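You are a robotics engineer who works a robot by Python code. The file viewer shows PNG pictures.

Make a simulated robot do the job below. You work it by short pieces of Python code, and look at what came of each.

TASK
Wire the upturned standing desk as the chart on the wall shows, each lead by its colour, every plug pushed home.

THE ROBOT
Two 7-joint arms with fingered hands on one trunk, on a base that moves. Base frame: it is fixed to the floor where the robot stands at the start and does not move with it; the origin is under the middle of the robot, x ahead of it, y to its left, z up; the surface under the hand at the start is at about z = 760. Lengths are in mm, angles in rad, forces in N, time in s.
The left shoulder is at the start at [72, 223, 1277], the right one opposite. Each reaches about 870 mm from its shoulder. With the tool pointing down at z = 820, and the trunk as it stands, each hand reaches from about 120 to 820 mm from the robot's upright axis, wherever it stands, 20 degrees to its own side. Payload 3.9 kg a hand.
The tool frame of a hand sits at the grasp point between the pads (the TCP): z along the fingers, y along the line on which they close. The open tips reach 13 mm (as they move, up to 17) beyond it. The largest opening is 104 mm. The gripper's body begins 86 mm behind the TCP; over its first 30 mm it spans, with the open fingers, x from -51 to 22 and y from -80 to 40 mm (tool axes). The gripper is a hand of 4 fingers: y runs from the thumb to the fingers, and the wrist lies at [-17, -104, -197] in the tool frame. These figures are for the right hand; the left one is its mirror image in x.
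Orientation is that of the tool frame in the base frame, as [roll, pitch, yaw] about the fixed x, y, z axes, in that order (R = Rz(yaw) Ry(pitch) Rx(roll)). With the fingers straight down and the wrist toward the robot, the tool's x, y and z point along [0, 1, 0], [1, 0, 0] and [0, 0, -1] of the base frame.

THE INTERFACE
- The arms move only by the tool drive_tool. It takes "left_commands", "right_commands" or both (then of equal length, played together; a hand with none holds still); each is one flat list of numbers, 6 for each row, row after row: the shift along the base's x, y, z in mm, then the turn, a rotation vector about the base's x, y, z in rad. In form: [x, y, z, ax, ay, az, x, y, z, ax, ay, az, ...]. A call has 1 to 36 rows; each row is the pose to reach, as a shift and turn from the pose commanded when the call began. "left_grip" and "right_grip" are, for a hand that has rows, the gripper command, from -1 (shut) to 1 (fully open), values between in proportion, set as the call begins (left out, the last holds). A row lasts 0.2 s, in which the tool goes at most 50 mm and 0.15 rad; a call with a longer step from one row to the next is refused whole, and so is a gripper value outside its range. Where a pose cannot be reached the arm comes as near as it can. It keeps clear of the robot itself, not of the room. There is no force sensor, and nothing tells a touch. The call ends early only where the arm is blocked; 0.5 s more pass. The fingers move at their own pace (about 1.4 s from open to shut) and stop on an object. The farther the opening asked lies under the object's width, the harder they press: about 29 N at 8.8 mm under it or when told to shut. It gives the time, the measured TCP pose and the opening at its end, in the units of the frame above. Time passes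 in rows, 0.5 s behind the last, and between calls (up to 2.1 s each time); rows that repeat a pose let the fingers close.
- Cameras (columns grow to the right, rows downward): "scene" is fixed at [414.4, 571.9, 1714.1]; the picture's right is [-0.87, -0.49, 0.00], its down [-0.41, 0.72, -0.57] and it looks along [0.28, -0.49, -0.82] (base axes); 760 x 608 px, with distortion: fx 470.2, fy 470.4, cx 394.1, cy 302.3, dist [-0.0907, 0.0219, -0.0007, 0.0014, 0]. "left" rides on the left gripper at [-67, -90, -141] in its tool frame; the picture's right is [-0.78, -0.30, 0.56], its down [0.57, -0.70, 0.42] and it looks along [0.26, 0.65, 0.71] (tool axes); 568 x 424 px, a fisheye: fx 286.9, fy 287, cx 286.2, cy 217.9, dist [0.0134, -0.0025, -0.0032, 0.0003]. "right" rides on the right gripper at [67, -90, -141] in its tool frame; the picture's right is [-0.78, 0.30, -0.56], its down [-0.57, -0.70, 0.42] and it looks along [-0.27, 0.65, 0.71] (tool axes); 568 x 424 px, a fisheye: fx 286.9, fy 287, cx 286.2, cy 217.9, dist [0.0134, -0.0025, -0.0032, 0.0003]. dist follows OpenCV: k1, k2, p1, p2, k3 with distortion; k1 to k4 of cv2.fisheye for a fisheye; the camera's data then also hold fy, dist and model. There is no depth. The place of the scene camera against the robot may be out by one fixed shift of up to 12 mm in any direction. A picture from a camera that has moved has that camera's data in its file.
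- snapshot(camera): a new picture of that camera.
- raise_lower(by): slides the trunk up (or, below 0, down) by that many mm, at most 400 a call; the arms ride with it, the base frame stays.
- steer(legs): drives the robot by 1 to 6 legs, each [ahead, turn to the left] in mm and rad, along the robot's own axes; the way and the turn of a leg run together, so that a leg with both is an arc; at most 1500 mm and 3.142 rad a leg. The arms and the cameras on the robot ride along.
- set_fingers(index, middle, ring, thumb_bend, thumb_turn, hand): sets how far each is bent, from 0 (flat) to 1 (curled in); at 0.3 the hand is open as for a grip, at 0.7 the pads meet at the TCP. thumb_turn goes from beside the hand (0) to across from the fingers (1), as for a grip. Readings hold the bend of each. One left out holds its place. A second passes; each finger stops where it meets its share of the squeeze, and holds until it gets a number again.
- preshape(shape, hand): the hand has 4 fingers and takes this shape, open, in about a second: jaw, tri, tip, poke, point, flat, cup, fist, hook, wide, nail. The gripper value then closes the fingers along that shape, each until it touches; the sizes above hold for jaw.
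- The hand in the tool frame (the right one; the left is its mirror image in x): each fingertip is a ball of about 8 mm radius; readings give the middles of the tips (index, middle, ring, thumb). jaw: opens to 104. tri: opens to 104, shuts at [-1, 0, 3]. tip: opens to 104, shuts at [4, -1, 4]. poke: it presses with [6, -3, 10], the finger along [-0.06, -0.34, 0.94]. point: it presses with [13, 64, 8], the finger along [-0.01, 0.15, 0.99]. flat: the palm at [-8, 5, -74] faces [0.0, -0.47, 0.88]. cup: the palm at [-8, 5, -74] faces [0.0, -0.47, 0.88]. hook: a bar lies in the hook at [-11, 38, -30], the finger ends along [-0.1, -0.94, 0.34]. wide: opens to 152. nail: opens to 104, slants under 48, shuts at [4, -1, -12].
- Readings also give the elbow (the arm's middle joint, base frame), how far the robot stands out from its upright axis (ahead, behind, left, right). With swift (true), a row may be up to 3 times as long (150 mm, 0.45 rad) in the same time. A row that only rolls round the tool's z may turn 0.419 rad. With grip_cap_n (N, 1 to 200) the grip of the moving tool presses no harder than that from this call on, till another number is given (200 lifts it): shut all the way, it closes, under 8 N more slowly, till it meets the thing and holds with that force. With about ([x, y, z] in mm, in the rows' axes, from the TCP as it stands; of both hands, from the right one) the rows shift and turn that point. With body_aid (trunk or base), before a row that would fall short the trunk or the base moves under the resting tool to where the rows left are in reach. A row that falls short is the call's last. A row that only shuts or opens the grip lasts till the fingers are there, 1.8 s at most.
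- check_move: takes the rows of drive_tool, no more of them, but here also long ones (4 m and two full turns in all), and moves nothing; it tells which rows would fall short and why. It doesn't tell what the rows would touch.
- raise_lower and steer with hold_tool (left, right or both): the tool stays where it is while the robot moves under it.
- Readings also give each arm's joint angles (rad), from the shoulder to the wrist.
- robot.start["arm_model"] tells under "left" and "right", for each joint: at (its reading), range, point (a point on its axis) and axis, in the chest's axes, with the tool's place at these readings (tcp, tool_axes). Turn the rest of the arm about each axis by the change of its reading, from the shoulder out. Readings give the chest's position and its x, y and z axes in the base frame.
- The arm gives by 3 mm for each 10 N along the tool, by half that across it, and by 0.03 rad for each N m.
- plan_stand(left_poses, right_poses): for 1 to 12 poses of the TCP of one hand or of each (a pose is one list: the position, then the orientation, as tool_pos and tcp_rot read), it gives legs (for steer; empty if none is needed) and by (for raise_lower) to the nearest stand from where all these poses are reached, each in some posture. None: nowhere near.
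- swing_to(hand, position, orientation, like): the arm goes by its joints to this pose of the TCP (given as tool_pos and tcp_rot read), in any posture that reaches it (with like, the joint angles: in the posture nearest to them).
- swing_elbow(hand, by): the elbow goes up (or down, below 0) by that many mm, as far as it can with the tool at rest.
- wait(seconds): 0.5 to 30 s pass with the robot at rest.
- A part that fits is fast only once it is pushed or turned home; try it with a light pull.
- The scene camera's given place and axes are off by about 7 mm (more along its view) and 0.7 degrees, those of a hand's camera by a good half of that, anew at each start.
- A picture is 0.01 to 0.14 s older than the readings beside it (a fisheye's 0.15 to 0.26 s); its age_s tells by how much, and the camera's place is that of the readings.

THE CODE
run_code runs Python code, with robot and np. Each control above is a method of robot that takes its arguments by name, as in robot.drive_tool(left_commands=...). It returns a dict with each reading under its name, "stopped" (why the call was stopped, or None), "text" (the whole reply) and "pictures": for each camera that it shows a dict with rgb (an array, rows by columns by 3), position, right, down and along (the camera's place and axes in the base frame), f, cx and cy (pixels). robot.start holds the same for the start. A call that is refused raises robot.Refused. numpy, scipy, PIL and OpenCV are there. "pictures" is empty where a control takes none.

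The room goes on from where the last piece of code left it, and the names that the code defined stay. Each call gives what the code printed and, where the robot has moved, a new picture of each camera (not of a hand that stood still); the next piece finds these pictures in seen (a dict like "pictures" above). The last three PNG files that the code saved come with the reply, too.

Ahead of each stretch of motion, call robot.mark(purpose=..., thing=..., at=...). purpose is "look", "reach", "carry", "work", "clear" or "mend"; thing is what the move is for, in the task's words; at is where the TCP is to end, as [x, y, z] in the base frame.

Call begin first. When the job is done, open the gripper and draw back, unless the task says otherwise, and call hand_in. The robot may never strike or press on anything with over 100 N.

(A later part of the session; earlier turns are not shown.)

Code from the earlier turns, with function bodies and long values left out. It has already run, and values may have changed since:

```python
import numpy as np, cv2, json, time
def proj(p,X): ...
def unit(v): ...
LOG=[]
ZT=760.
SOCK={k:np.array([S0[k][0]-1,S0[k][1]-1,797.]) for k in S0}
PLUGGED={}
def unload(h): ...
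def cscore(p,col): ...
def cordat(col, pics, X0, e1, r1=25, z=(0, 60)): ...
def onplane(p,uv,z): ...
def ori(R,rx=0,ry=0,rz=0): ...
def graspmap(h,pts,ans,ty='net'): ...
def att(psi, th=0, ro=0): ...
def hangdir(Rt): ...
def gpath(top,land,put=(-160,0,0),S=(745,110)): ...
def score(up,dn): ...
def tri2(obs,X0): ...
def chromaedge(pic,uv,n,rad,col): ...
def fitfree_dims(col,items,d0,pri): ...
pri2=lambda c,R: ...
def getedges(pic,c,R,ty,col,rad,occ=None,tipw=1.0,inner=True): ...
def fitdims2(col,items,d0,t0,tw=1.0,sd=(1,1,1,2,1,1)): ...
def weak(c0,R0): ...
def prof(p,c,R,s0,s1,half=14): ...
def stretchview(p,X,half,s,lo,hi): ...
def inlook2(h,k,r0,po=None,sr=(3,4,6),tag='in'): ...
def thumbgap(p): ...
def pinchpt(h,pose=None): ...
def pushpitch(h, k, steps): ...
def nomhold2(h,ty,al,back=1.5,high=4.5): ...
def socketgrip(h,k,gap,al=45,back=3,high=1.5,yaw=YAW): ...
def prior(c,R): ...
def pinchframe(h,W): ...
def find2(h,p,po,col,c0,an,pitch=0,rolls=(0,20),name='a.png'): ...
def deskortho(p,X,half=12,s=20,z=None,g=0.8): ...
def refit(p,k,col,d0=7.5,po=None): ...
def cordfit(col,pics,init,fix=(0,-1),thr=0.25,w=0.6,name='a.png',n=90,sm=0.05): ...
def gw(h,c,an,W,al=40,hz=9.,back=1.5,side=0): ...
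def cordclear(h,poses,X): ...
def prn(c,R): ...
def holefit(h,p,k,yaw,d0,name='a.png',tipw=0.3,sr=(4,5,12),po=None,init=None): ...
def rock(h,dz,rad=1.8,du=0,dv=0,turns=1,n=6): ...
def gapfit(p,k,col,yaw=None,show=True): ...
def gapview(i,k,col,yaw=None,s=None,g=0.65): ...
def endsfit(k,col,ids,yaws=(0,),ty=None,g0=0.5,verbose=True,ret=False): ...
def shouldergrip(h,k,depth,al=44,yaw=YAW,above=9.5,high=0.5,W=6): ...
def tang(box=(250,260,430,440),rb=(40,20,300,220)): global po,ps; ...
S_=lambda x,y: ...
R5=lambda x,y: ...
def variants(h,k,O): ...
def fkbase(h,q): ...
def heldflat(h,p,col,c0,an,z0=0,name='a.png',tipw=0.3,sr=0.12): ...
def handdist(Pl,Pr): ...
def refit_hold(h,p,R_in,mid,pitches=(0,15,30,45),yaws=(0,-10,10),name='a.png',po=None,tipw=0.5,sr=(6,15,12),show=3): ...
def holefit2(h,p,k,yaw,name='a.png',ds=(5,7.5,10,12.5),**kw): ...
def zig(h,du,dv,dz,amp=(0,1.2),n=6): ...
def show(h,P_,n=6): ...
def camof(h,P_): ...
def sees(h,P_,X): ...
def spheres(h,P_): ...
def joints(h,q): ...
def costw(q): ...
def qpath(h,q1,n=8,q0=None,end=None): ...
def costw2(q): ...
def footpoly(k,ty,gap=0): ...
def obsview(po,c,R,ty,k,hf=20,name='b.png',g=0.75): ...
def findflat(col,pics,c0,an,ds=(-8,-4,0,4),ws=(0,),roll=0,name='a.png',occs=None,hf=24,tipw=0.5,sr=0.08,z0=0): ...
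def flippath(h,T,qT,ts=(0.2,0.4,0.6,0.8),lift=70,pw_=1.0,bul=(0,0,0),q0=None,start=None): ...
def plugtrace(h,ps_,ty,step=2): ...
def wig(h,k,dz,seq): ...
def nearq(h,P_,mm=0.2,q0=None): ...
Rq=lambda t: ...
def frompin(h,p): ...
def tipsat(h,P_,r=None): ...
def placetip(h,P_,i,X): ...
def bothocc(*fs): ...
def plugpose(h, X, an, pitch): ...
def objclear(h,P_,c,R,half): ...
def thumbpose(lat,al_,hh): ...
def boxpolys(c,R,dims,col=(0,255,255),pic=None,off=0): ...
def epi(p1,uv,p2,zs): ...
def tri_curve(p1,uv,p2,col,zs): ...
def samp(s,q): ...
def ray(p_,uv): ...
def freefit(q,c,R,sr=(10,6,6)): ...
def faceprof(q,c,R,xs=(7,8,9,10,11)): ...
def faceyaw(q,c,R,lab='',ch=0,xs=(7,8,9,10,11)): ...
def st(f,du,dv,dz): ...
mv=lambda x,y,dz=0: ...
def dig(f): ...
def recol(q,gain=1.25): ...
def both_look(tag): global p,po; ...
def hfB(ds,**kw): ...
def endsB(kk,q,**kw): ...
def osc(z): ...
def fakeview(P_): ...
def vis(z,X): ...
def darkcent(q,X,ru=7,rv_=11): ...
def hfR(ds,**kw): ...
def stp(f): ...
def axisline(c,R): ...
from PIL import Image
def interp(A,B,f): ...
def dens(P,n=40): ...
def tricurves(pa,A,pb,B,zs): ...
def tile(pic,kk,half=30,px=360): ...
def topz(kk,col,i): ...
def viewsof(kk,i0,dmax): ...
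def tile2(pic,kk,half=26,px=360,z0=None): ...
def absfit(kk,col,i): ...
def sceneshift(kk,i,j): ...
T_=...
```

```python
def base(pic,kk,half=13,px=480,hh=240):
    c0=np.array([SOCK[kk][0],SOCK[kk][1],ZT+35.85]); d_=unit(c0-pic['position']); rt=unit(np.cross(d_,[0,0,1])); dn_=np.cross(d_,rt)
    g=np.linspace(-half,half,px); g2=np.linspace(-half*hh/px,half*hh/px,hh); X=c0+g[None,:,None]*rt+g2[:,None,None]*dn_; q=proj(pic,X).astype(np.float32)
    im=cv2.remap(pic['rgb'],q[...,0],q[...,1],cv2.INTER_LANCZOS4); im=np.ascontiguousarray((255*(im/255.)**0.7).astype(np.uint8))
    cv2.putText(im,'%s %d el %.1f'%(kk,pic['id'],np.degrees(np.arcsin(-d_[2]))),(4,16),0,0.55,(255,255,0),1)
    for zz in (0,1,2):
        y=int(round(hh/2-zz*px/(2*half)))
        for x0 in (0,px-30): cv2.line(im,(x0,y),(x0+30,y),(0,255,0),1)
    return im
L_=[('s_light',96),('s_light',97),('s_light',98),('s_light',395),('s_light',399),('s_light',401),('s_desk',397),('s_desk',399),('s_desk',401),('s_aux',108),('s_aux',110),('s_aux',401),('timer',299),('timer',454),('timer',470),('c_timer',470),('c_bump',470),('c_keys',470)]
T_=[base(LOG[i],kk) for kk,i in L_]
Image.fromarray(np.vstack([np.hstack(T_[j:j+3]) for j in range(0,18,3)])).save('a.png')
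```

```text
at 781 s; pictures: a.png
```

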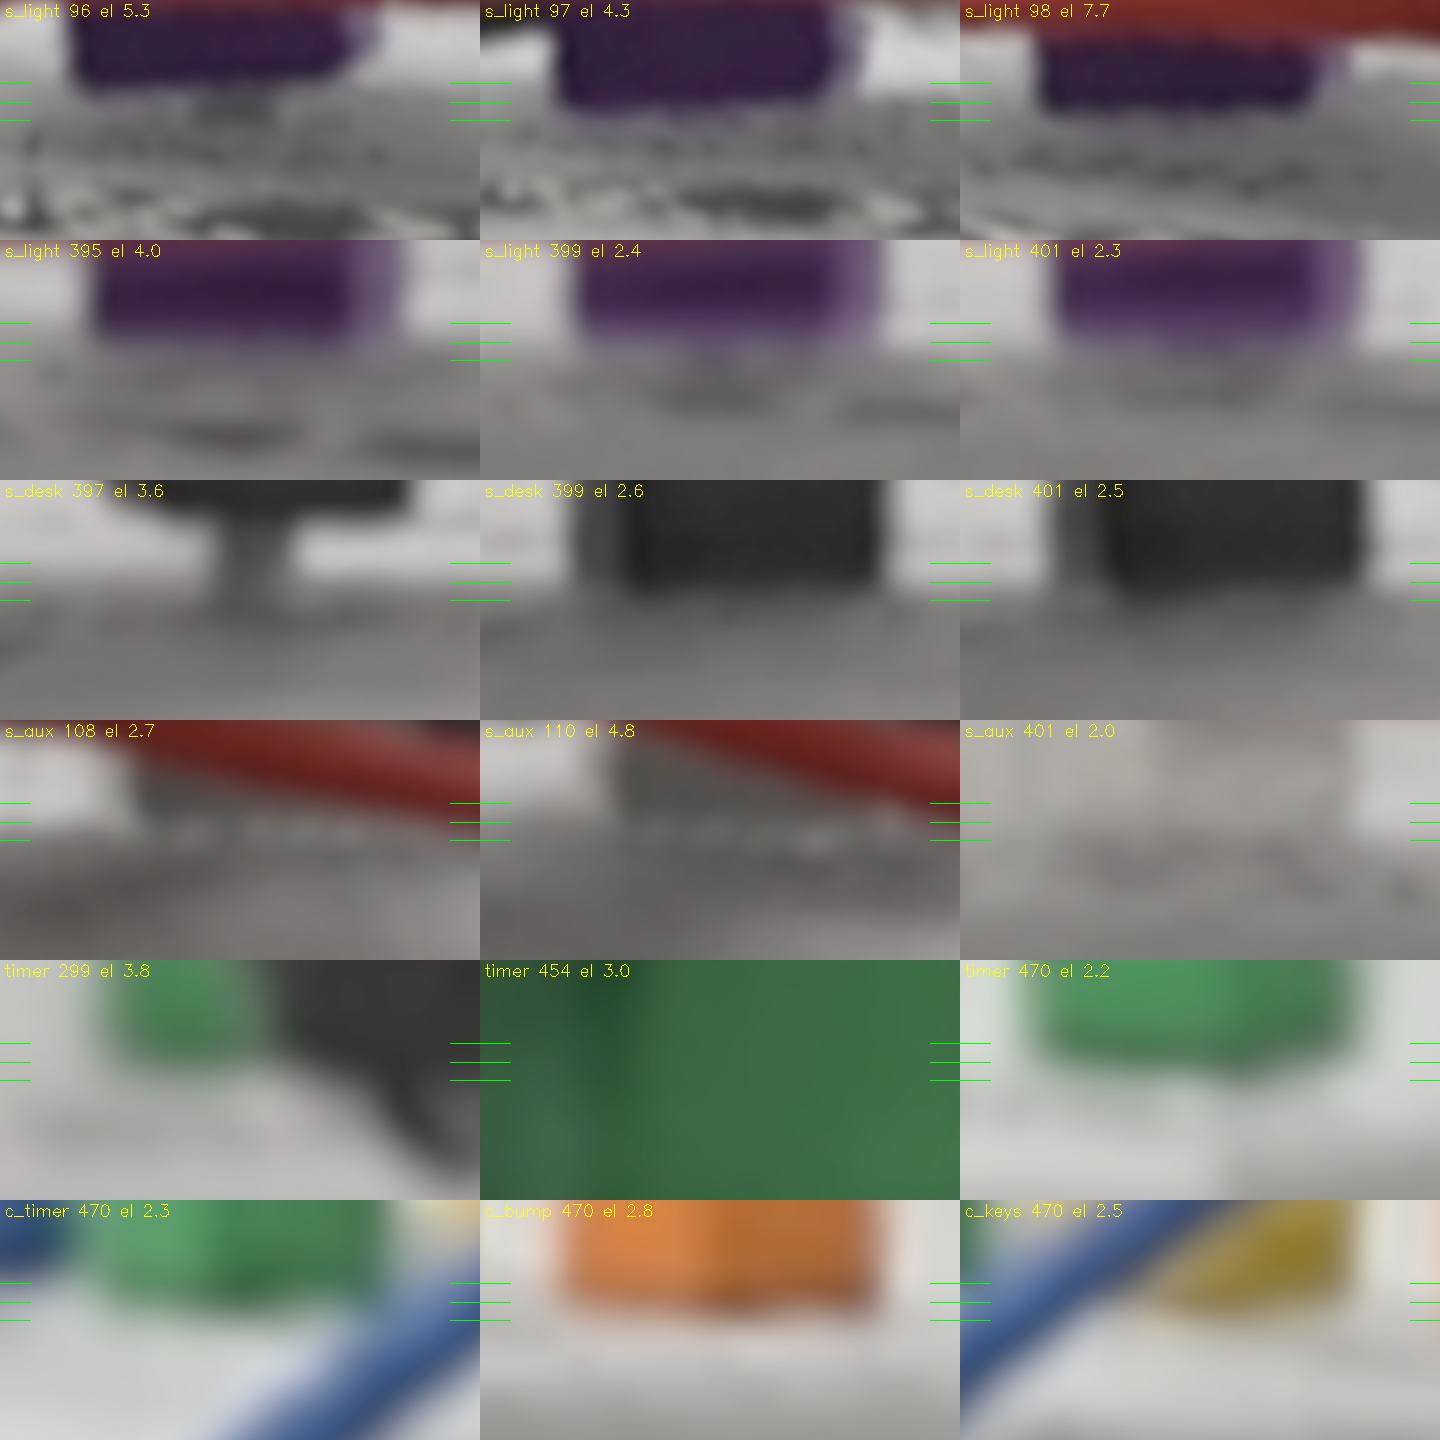

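```python
print([(q['id'],q['tag'],q['r']['time']) for q in LOG[200:345] if q['cam']=='scene'])
ids=(243,244,246,247,249,291,293,457,470,474,483,489)
T_=[tile2(LOG[i],'timer',half=22) for i in ids]
Image.fromarray(np.vstack([np.hstack(T_[:4]),np.hstack(T_[4:8]),np.hstack(T_[8:])])).save('a.png')
for q in LOG[248:345]:
    if q['cam']=='scene': print(sceneshift('timer',q['id'],492))
```

```text
[(215, 'after pop', 331.6), (232, 'now', 360.8), (234, 'now', 363.9), (238, 'now', 369.3), (248, 'now', 398.5), (250, 'now', 400.8), (253, 'now', 404.8), (254, 'lift', 408.4), (256, 'lift', 410.9), (259, 'lift', 422.5), (261, 'lift', 425.5), (263, 'lift', 430.1), (266, 'laid', 443.6), (284, 's', 477.6), (288, 's', 485.6), (308, 's', 517.2), (331, 's', 543.0), (334, 'raised', 544.4)]
timer 248->492 dz -1.8 ncc 0.776 (0.27 px/mm)
timer 250->492 dz 0.1 ncc 0.996 (0.27 px/mm)
timer 253->492 dz 0.3 ncc 0.997 (0.27 px/mm)
timer 254->492 dz 0.3 ncc 0.998 (0.27 px/mm)
timer 256->492 dz 0.3 ncc 0.997 (0.27 px/mm)
timer 259->492 dz -5.0 ncc 0.145 (0.27 px/mm)
timer 261->492 dz 0.4 ncc 0.996 (0.27 px/mm)
timer 263->492 dz 0.3 ncc 0.997 (0.27 px/mm)
timer 266->492 dz 5.0 ncc -0.045 (0.27 px/mm)
timer 284->492 dz -0.1 ncc 0.999 (0.27 px/mm)
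timer 288->492 dz -0.0 ncc 0.999 (0.27 px/mm)
timer 308->492 dz -0.0 ncc 0.999 (0.27 px/mm)
timer 331->492 dz -0.0 ncc 1.000 (0.27 px/mm)
timer 334->492 dz -0.0 ncc 1.000 (0.27 px/mm)
at 781 s; pictures: a.png
```

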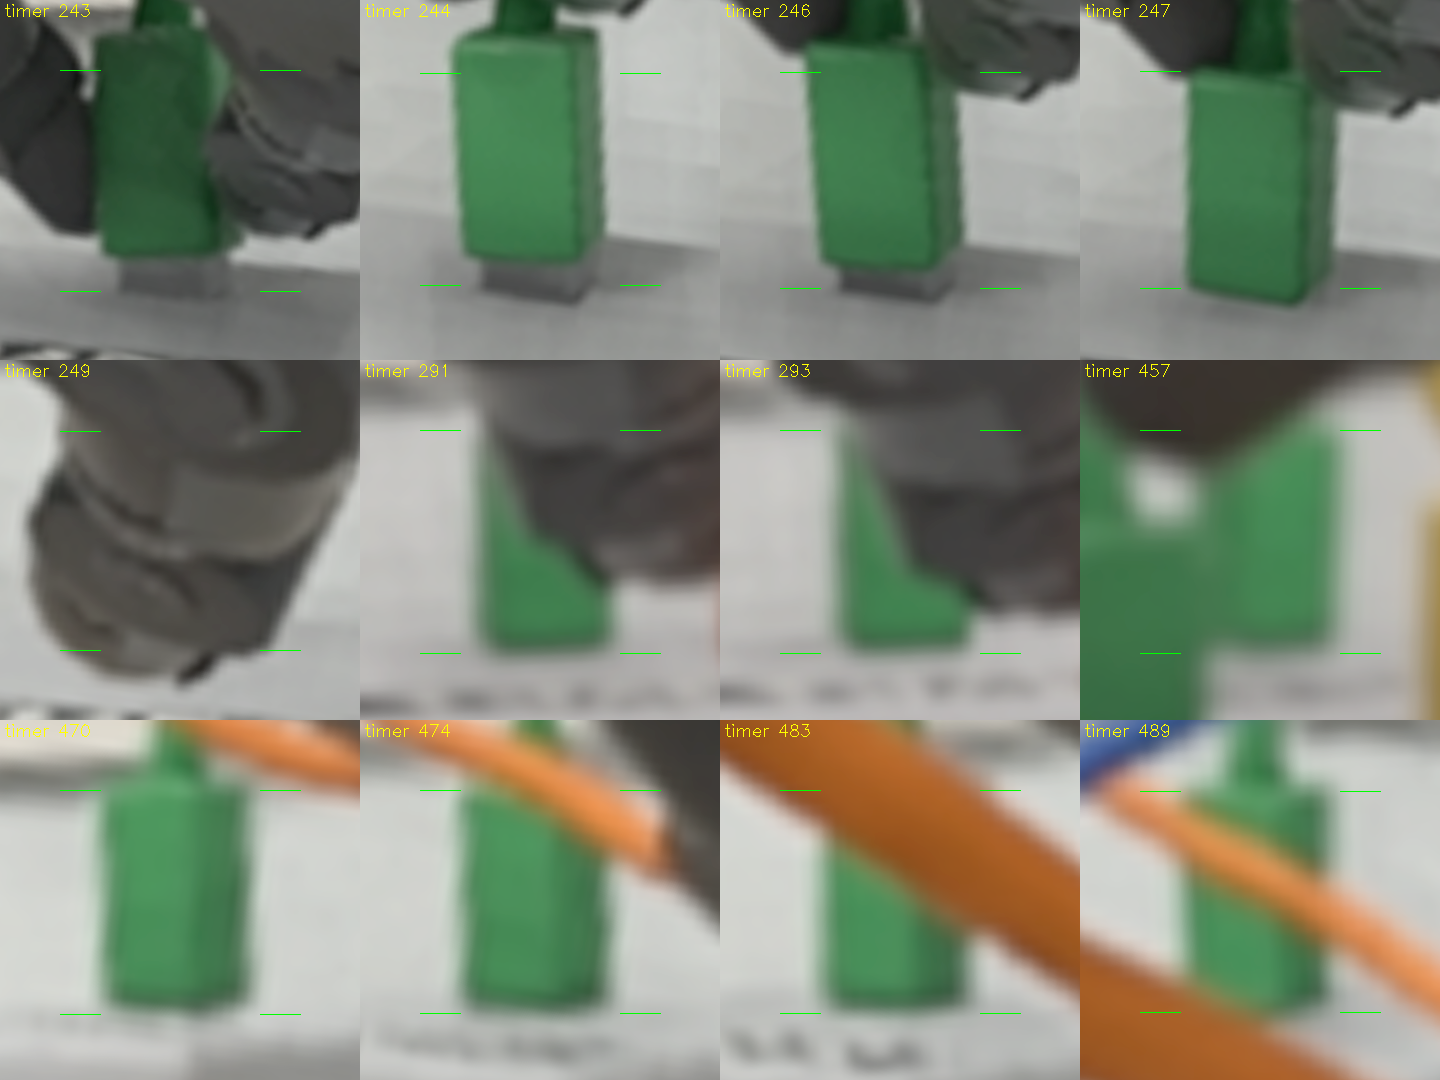

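Request:
hand_in()

```text
Handed in.
```

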